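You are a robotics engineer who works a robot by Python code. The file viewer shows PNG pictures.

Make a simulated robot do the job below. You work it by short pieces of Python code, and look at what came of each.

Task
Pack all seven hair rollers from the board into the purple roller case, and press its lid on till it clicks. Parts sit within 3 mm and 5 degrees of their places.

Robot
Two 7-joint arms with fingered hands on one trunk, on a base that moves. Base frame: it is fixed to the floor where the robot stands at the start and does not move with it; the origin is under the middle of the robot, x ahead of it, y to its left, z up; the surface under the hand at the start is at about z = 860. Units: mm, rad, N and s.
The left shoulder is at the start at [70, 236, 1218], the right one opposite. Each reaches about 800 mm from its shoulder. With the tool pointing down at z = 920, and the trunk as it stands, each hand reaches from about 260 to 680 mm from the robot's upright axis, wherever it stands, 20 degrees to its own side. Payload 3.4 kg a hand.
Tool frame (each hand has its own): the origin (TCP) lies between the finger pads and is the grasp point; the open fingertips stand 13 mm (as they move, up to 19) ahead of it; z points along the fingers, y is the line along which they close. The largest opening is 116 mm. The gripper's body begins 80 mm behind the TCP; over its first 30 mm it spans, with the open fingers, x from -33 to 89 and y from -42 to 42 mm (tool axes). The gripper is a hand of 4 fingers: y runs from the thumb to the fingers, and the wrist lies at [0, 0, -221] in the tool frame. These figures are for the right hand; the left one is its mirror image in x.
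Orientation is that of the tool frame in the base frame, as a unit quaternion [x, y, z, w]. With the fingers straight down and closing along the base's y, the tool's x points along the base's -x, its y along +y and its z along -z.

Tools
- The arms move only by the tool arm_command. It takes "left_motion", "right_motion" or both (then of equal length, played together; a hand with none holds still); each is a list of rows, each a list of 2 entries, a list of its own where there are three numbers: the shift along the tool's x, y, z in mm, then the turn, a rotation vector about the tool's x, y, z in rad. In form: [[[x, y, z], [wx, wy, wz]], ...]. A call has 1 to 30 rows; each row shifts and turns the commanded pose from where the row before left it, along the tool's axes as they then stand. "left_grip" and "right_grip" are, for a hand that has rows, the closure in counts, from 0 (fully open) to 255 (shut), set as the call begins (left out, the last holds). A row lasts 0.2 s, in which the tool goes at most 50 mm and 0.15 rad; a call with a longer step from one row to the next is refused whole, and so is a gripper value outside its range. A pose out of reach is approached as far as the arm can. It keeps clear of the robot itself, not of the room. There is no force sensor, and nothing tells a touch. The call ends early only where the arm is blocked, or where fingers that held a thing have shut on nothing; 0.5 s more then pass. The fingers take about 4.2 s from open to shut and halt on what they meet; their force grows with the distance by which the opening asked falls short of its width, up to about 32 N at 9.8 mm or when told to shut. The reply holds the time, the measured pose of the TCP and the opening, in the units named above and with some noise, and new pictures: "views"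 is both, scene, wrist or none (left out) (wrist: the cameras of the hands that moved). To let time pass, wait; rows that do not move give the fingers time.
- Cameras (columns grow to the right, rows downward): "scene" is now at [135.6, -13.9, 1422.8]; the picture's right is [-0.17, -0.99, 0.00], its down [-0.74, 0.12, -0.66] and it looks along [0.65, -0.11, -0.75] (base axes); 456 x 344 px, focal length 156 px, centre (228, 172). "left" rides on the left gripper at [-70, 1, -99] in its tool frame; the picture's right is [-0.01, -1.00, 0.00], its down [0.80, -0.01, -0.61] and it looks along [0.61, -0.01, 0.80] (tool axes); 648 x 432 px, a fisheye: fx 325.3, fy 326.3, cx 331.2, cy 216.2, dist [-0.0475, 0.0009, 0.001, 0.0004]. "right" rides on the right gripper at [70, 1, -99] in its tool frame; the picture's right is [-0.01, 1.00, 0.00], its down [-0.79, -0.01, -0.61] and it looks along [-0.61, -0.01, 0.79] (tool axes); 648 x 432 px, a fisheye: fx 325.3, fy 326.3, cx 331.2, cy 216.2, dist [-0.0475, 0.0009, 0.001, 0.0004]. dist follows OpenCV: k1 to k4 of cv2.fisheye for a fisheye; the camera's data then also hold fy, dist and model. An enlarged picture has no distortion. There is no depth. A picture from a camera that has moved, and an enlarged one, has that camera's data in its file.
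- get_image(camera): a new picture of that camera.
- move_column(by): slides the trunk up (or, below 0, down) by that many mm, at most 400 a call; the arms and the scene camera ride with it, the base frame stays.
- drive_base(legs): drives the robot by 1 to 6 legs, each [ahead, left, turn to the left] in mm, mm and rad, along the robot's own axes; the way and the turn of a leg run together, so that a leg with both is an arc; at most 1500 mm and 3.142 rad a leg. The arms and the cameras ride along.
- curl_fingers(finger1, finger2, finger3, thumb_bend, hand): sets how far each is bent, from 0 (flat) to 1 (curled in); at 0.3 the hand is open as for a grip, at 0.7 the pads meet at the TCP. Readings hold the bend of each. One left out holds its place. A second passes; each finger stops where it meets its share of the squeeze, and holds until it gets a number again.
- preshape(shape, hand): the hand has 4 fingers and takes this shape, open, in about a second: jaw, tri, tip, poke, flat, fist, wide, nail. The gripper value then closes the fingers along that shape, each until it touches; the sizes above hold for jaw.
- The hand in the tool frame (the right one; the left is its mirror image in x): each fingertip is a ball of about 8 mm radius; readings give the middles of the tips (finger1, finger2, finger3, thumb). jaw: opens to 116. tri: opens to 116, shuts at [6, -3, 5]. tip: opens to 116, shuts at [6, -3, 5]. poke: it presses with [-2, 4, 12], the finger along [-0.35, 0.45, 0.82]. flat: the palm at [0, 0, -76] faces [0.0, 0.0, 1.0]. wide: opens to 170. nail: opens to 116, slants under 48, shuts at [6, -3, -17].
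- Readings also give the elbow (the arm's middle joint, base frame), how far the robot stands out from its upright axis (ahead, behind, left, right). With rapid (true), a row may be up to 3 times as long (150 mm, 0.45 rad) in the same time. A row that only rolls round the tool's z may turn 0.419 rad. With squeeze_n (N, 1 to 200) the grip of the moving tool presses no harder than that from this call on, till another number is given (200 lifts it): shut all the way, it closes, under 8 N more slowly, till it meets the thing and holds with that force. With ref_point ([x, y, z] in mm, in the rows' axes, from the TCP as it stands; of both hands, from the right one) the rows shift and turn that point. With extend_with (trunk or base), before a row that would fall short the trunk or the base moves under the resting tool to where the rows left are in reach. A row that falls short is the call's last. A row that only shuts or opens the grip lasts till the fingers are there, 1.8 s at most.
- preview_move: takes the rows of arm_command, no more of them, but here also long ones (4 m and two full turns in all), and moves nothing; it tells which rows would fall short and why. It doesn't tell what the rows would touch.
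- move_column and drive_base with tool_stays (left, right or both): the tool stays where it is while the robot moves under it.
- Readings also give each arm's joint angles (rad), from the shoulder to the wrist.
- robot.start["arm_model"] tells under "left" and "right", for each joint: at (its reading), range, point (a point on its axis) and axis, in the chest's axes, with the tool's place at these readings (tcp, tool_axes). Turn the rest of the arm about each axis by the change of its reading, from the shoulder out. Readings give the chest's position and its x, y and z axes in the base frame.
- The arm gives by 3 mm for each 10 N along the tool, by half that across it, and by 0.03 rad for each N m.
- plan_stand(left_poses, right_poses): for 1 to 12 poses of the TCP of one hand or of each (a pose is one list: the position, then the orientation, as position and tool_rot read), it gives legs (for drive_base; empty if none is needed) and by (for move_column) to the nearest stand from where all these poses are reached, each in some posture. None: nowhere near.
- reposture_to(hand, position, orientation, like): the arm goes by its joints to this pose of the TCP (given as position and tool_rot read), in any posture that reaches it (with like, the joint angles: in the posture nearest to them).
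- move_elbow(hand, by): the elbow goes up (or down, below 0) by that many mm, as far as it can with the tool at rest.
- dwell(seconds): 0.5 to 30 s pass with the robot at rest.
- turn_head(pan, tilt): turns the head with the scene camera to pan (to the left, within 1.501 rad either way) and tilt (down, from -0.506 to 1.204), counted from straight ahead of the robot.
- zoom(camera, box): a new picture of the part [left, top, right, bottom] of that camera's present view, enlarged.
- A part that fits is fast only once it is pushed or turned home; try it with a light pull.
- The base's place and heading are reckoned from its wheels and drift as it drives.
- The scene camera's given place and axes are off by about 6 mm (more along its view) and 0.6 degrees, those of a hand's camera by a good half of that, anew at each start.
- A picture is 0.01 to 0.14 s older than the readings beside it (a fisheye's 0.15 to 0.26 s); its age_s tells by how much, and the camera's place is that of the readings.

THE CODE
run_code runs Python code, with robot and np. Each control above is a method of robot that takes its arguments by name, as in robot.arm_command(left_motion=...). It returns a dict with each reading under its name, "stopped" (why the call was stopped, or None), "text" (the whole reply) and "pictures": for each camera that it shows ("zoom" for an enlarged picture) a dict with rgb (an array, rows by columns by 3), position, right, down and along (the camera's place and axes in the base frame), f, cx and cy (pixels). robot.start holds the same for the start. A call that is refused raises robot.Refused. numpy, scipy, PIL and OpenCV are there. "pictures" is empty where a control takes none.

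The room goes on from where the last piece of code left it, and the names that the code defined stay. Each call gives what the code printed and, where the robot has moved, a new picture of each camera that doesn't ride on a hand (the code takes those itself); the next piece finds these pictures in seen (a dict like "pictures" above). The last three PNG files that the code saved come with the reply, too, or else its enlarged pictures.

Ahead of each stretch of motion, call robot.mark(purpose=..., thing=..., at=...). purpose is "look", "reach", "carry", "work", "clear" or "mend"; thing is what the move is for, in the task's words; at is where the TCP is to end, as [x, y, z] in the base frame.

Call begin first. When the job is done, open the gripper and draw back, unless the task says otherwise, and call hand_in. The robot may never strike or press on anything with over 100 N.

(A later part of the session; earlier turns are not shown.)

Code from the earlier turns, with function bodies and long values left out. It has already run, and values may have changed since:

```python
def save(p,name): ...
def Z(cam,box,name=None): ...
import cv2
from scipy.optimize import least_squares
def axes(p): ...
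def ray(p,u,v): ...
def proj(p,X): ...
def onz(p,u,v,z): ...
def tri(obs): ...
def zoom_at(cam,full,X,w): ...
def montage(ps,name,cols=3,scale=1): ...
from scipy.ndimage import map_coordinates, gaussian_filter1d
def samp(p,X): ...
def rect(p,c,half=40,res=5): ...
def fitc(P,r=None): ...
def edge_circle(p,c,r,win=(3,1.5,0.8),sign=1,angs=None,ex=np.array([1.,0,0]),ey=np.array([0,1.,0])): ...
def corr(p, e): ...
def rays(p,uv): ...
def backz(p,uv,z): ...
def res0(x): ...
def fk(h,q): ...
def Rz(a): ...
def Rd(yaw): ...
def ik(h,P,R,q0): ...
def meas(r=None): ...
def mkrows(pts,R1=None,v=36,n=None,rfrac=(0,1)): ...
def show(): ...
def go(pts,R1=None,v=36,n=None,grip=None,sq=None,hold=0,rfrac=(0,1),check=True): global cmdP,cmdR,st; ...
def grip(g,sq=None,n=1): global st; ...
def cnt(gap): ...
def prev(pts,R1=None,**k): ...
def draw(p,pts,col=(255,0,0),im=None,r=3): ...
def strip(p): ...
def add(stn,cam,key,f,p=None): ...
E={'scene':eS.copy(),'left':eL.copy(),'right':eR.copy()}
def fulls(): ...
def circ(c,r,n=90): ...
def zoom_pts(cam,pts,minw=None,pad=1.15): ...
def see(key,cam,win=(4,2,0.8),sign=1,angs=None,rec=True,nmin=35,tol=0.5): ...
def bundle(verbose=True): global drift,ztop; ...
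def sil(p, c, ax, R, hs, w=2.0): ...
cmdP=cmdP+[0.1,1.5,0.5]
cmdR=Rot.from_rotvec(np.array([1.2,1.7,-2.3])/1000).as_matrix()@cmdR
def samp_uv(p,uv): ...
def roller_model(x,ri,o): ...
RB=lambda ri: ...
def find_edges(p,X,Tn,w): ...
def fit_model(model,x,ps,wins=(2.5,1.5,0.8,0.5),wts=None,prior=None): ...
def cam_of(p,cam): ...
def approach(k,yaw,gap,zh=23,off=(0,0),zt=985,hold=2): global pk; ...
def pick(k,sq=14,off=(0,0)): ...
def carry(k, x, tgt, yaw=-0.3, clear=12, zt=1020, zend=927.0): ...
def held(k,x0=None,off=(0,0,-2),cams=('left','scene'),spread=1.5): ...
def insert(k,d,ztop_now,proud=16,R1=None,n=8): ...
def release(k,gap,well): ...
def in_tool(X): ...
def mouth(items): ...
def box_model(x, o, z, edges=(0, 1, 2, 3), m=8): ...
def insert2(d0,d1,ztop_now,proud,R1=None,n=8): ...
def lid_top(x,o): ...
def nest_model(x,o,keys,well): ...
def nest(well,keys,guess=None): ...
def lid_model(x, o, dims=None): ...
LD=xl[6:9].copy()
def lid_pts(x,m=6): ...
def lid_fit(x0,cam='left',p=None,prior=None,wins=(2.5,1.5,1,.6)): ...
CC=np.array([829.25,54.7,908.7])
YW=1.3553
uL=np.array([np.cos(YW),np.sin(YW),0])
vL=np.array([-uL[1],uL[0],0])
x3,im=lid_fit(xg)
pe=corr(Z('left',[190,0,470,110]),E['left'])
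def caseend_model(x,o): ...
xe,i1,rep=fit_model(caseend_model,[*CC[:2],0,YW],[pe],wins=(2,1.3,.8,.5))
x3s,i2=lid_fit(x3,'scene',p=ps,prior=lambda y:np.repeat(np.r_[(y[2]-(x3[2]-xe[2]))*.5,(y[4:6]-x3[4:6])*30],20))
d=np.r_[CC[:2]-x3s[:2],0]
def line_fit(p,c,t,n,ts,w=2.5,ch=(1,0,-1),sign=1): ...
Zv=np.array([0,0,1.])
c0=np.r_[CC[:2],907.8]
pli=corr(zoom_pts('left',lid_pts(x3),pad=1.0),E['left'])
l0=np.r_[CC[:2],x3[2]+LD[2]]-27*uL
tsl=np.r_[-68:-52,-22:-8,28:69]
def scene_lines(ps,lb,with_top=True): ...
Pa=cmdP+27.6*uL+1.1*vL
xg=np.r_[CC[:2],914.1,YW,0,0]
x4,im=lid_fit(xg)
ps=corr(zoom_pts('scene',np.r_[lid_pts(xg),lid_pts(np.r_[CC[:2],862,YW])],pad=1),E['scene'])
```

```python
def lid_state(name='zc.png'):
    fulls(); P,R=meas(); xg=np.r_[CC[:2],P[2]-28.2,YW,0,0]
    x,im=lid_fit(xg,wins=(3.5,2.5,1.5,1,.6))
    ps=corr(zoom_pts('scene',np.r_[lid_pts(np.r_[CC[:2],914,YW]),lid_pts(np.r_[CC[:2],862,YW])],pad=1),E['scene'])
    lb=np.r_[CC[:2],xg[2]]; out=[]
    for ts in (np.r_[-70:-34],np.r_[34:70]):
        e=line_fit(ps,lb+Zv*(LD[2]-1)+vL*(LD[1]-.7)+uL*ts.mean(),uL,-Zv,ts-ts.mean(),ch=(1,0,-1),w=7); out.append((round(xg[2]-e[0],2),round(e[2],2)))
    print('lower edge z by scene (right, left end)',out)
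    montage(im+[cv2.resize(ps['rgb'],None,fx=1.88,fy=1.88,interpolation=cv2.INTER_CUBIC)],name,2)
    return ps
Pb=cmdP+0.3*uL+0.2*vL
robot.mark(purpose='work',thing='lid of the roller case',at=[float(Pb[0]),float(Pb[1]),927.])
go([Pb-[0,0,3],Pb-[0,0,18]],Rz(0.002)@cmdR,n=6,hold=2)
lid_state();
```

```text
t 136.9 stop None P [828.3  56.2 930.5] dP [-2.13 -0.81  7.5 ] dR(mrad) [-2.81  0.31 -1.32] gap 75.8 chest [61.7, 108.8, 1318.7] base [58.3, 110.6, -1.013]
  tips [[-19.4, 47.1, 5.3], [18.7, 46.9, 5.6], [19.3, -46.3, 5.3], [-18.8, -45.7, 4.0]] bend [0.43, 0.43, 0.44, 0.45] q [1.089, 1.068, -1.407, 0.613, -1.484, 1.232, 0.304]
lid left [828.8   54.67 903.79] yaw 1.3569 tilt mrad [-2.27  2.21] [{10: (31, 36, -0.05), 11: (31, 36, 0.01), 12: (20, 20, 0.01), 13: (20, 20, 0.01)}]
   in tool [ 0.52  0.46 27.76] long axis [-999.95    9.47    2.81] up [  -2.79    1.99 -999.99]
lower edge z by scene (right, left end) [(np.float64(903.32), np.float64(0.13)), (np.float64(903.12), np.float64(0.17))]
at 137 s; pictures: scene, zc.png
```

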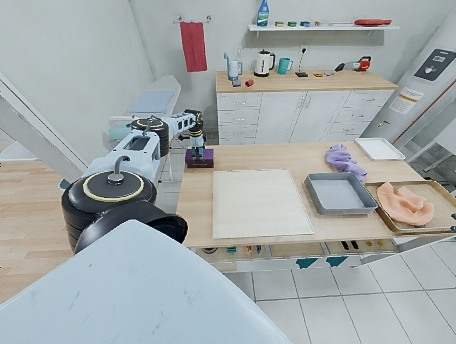

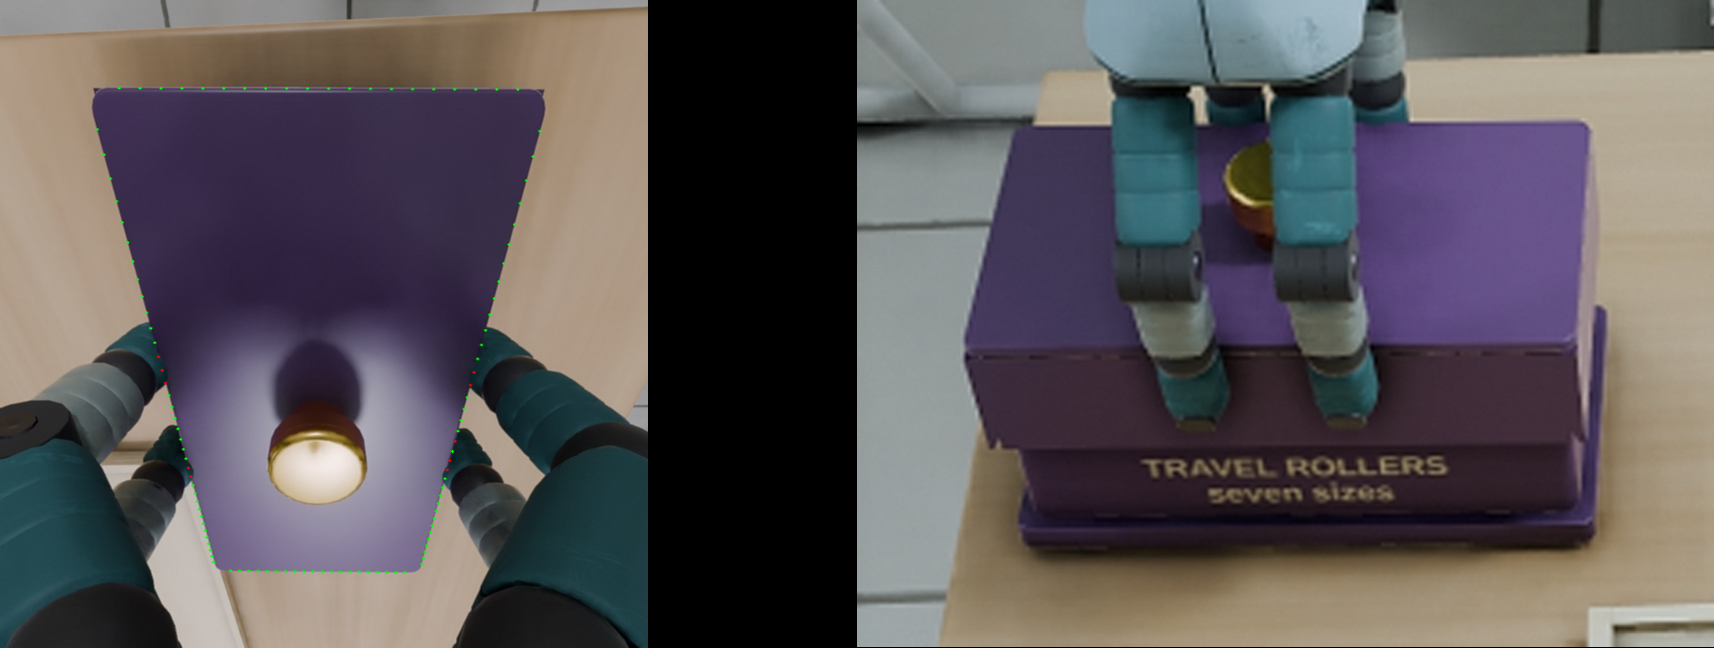

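```python
prev([cmdP-[0,0,14]])
go([cmdP-[0,0,7]],n=3,hold=2)
lid_state();
```

```text
every row is in reach
left fingertips at the last pose, as now bent (base frame): [[787.0, 85.0, 905.0], [778.0, 48.0, 904.0], [869.0, 27.0, 905.0], [878.0, 64.0, 906.0]]
t 138.1 stop None P [827.9  57.1 929.8] dP [-2.53  0.09 13.8 ] dR(mrad) [-2.81  0.31  1.49] gap 75.2 chest [58.7, 109.7, 1317.7] base [58.3, 110.6, -1.013]
  tips [[-18.9, 46.4, 4.9], [18.9, 45.7, 4.7], [18.5, -47.1, 4.7], [-18.8, -45.7, 4.0]] bend [0.44, 0.44, 0.43, 0.45] q [1.089, 1.04, -1.405, 0.564, -1.48, 1.234, 0.279]
lid left [829.33  55.22 900.74] yaw 1.3589 tilt mrad [-1.76  2.93] [{10: (31, 36, -0.06), 11: (34, 36, 0.03), 12: (20, 20, -0.0), 13: (20, 20, -0.0)}]
   in tool [ 0.5  -0.3  27.23] long axis [-999.95    9.17    3.38] up [  -3.38   -0.4  -999.99]
lower edge z by scene (right, left end) [(np.float64(903.14), np.float64(0.12)), (np.float64(902.85), np.float64(0.17))]
at 138 s; pictures: scene, zc.png
```

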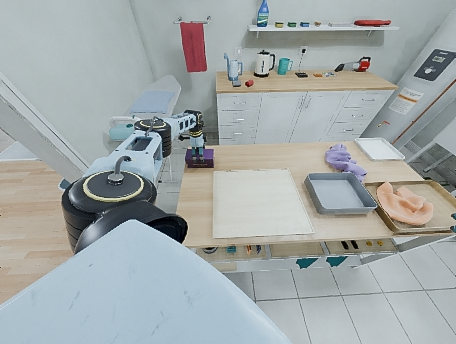

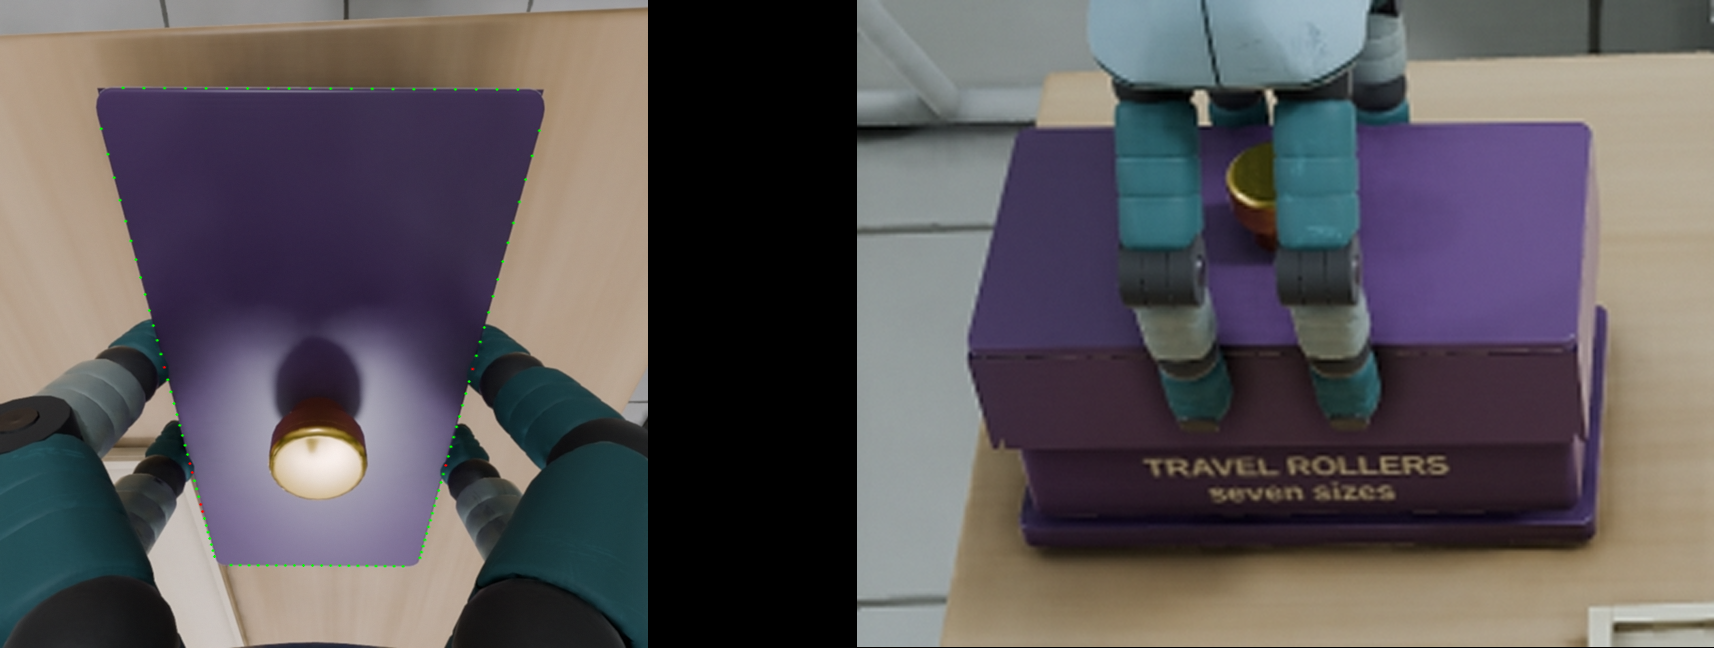

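```python
print(cmdP)
go([[*cmdP[:2],931.9]],n=5,hold=2)
psp=lid_state()
```

```text
[830.43  57.01 916.  ]
t 139.7 stop None P [828.3  56.  930.5] dP [-2.13 -1.01 -1.4 ] dR(mrad) [1.88 4.06 4.3 ] gap 75.3 chest [64.9, 109.1, 1317.8] base [58.2, 110.6, -1.013]
  tips [[-19.1, 46.9, 4.7], [18.9, 45.7, 4.7], [18.5, -47.1, 4.7], [-18.8, -45.7, 4.0]] bend [0.43, 0.44, 0.43, 0.45] q [1.093, 1.087, -1.408, 0.651, -1.491, 1.237, 0.326]
lid left [829.46  54.57 903.5 ] yaw 1.3602 tilt mrad [-0.67 -2.33] [{10: (27, 36, 0.0), 11: (30, 36, 0.0), 12: (20, 20, 0.0), 13: (20, 20, 0.0)}]
   in tool [ 0.48 -0.12 28.1 ] long axis [-999.94   10.74    0.44] up [   -0.42     2.1  -1000.  ]
lower edge z by scene (right, left end) [(np.float64(904.97), np.float64(0.09)), (np.float64(904.9), np.float64(0.2))]
at 140 s; pictures: scene, zc.png
```

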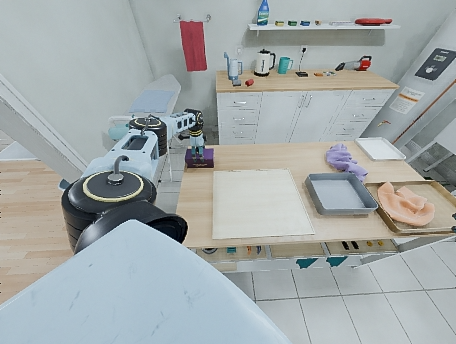

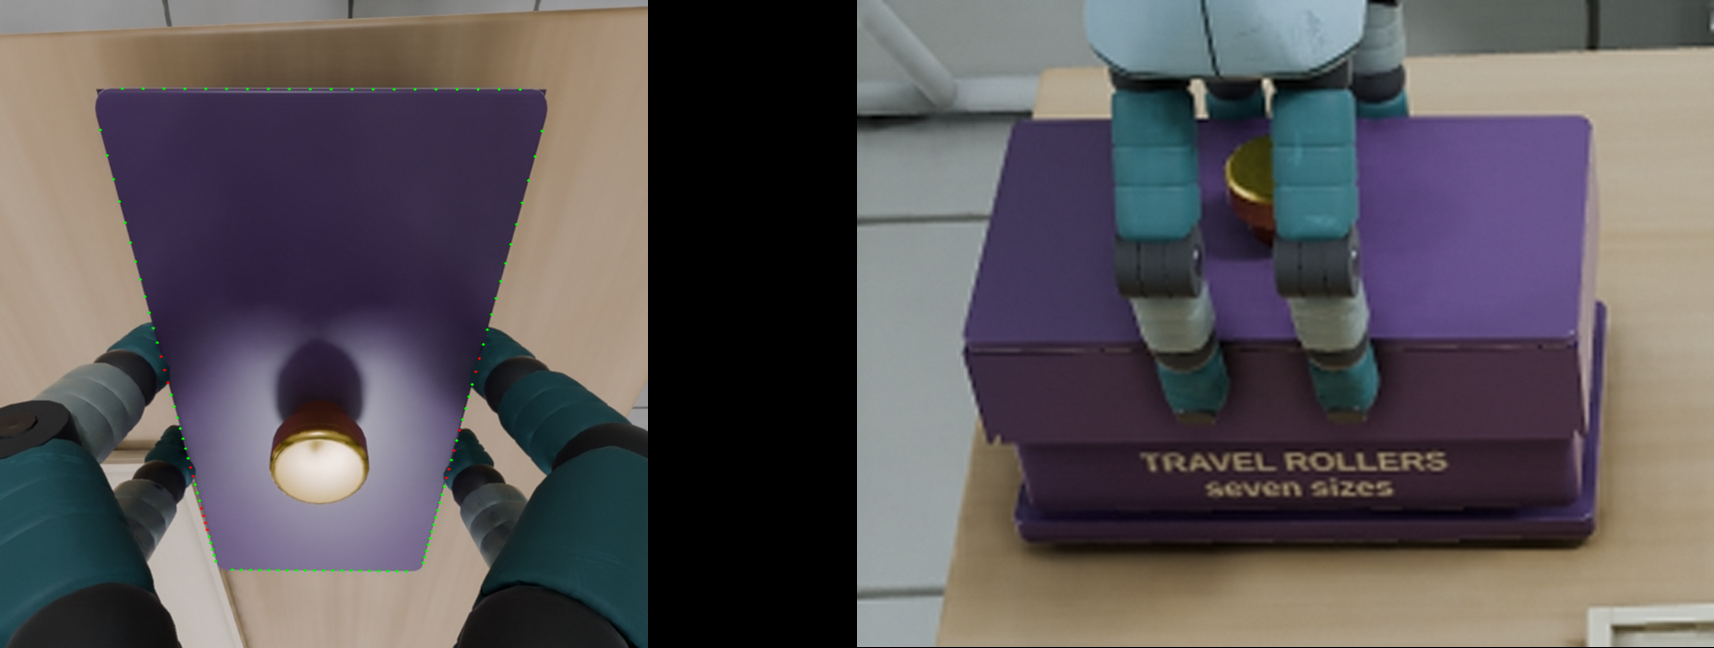

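```python
def patch(p,c,e1,e2,h1,h2,res=8):
    a_=np.arange(-h1,h1,1/res); b_=np.arange(-h2,h2,1/res)
    X=c+a_[None,:,None]*e1+b_[:,None,None]*e2
    return np.nan_to_num(samp(p,X)).mean(-1).astype(np.float32)
def shift(pa,pb,c,e1,e2,h1,h2):
    A_=patch(pa,c,e1,e2,h1,h2); B_=patch(pb,c,e1,e2,h1+4,h2+4)
    m=cv2.matchTemplate(B_,A_,cv2.TM_CCOEFF_NORMED); j=np.unravel_index(m.argmax(),m.shape)
    return (j[1]-32)/8,(j[0]-32)/8,float(m.max())
tc=np.r_[CC[:2],882]+vL*38
print('lettering (along, up)',shift(ps,psp,tc,uL,Zv,42,9))
bc=onz(ps,(1600-857)/1.88,612/1.88,873); print('board corner',shift(ps,psp,bc,uL,Zv,10,6))
```

```text
lettering (along, up) (np.float64(-0.375), np.float64(1.375), 0.9762958288192749)
board corner (np.float64(-0.125), np.float64(0.0), 0.9991432428359985)
at 140 s; pictures: none, as the robot has not moved
```

```python
go([[*cmdP[:2],929.0]],n=2)
Pend=np.array([700.,95.,1060.])
robot.mark(purpose='clear',thing='lid of the roller case',at=Pend.tolist())
grip(cnt(104))
go([cmdP+[0,0,55],cmdP+[-15,5,100],Pend],Rd(0.9),grip=0,rfrac=(.3,1),hold=1)
fulls()
psf=corr(zoom_pts('scene',np.r_[lid_pts(np.r_[CC[:2],914,YW]),lid_pts(np.r_[CC[:2],862,YW])],pad=1),E['scene'])
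print('lettering (along, up)',shift(ps,psf,tc,uL,Zv,42,9),'board',shift(ps,psf,bc,uL,Zv,10,6))
lb=np.r_[CC[:2],903.]
for ts in (np.r_[-70:-34],np.r_[34:70]):
    e=line_fit(psf,lb+Zv*(LD[2]-1)+vL*(LD[1]-.7)+uL*ts.mean(),uL,-Zv,ts-ts.mean(),ch=(1,0,-1),w=7); print('lid edge z',903-e[0],e[2])
print('lid along offset',line_fit(psf,lb+Zv*LD[2]+uL*LD[0],vL,uL,np.r_[-35:30],ch=(0,1,-1)))
ov=Z('scene',[165,115,405,296])
montage([psf,ov],'zc.png',2,1.8)
```

```text
t 140.4 stop None P [829.3  54.9 930. ] dP [-1.13 -2.11  1.  ] dR(mrad) [0.31 2.81 4.3 ] gap 75.3 chest [64.9, 109.3, 1317.9] base [58.3, 110.6, -1.013]
  tips [[-19.1, 46.9, 4.7], [18.9, 45.7, 4.7], [18.5, -47.1, 4.7], [-18.8, -45.7, 4.0]] bend [0.43, 0.44, 0.43, 0.45] q [1.089, 1.086, -1.408, 0.648, -1.489, 1.232, 0.325]
t 141.6 stop None P [828.   54.5 930.2] dP [-2.43 -2.51  1.2 ] dR(mrad) [0.31 2.81 4.3 ] gap 105.3 chest [63.5, 109.0, 1318.8] base [58.3, 110.6, -1.013]
  tips [[-19.6, 60.3, 3.8], [18.8, 60.8, 4.9], [18.6, -60.6, 5.0], [-19.0, -59.9, 4.9]] bend [0.34, 0.34, 0.34, 0.34] q [1.091, 1.079, -1.407, 0.637, -1.489, 1.234, 0.319]
t 143.9 stop None P [ 697.7   92.5 1060. ] dP [-2.3 -2.5  0. ] dR(mrad) [ 0.87 -1.8  -2.22] gap 115.7 chest [63.5, 109.0, 1316.7] base [58.3, 110.6, -1.013]
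  tips [[-19.2, 66.1, 5.5], [19.3, 65.9, 4.5], [19.5, -65.8, 4.9], [-19.1, -66.0, 5.3]] bend [0.3, 0.3, 0.3, 0.27] q [1.297, 1.758, -1.443, 1.789, -1.557, 1.421, 0.375]
lettering (along, up) (np.float64(-0.125), np.float64(0.25), 0.9674851894378662) board (np.float64(-0.5), np.float64(0.5), 0.9635950922966003)
lid edge z 904.0378275253082 0.05752241880860809
lid edge z 902.923663017922 1.5501688132809093
lid along offset (np.float64(-0.6445066471067128), np.float64(0.008018470549151144), np.float64(1.4418796952374715))
at 144 s; pictures: scene, zc.png
```

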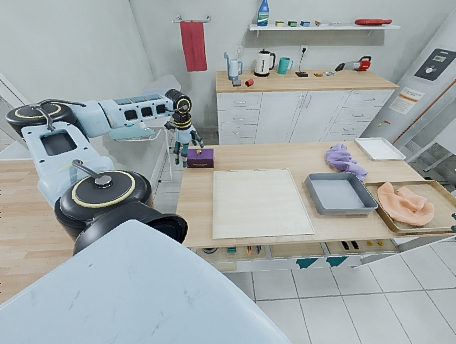

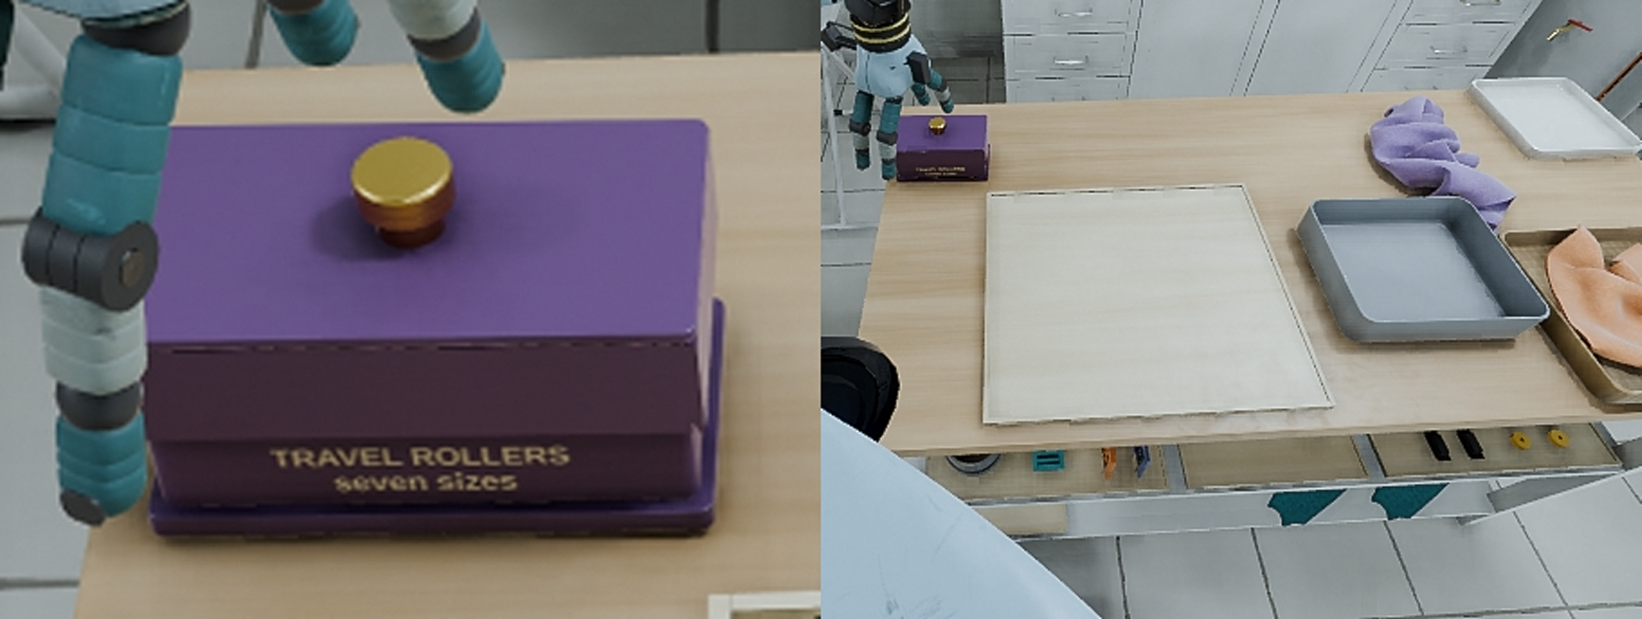

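Request:
hand_in()

```text
Handed in.
```

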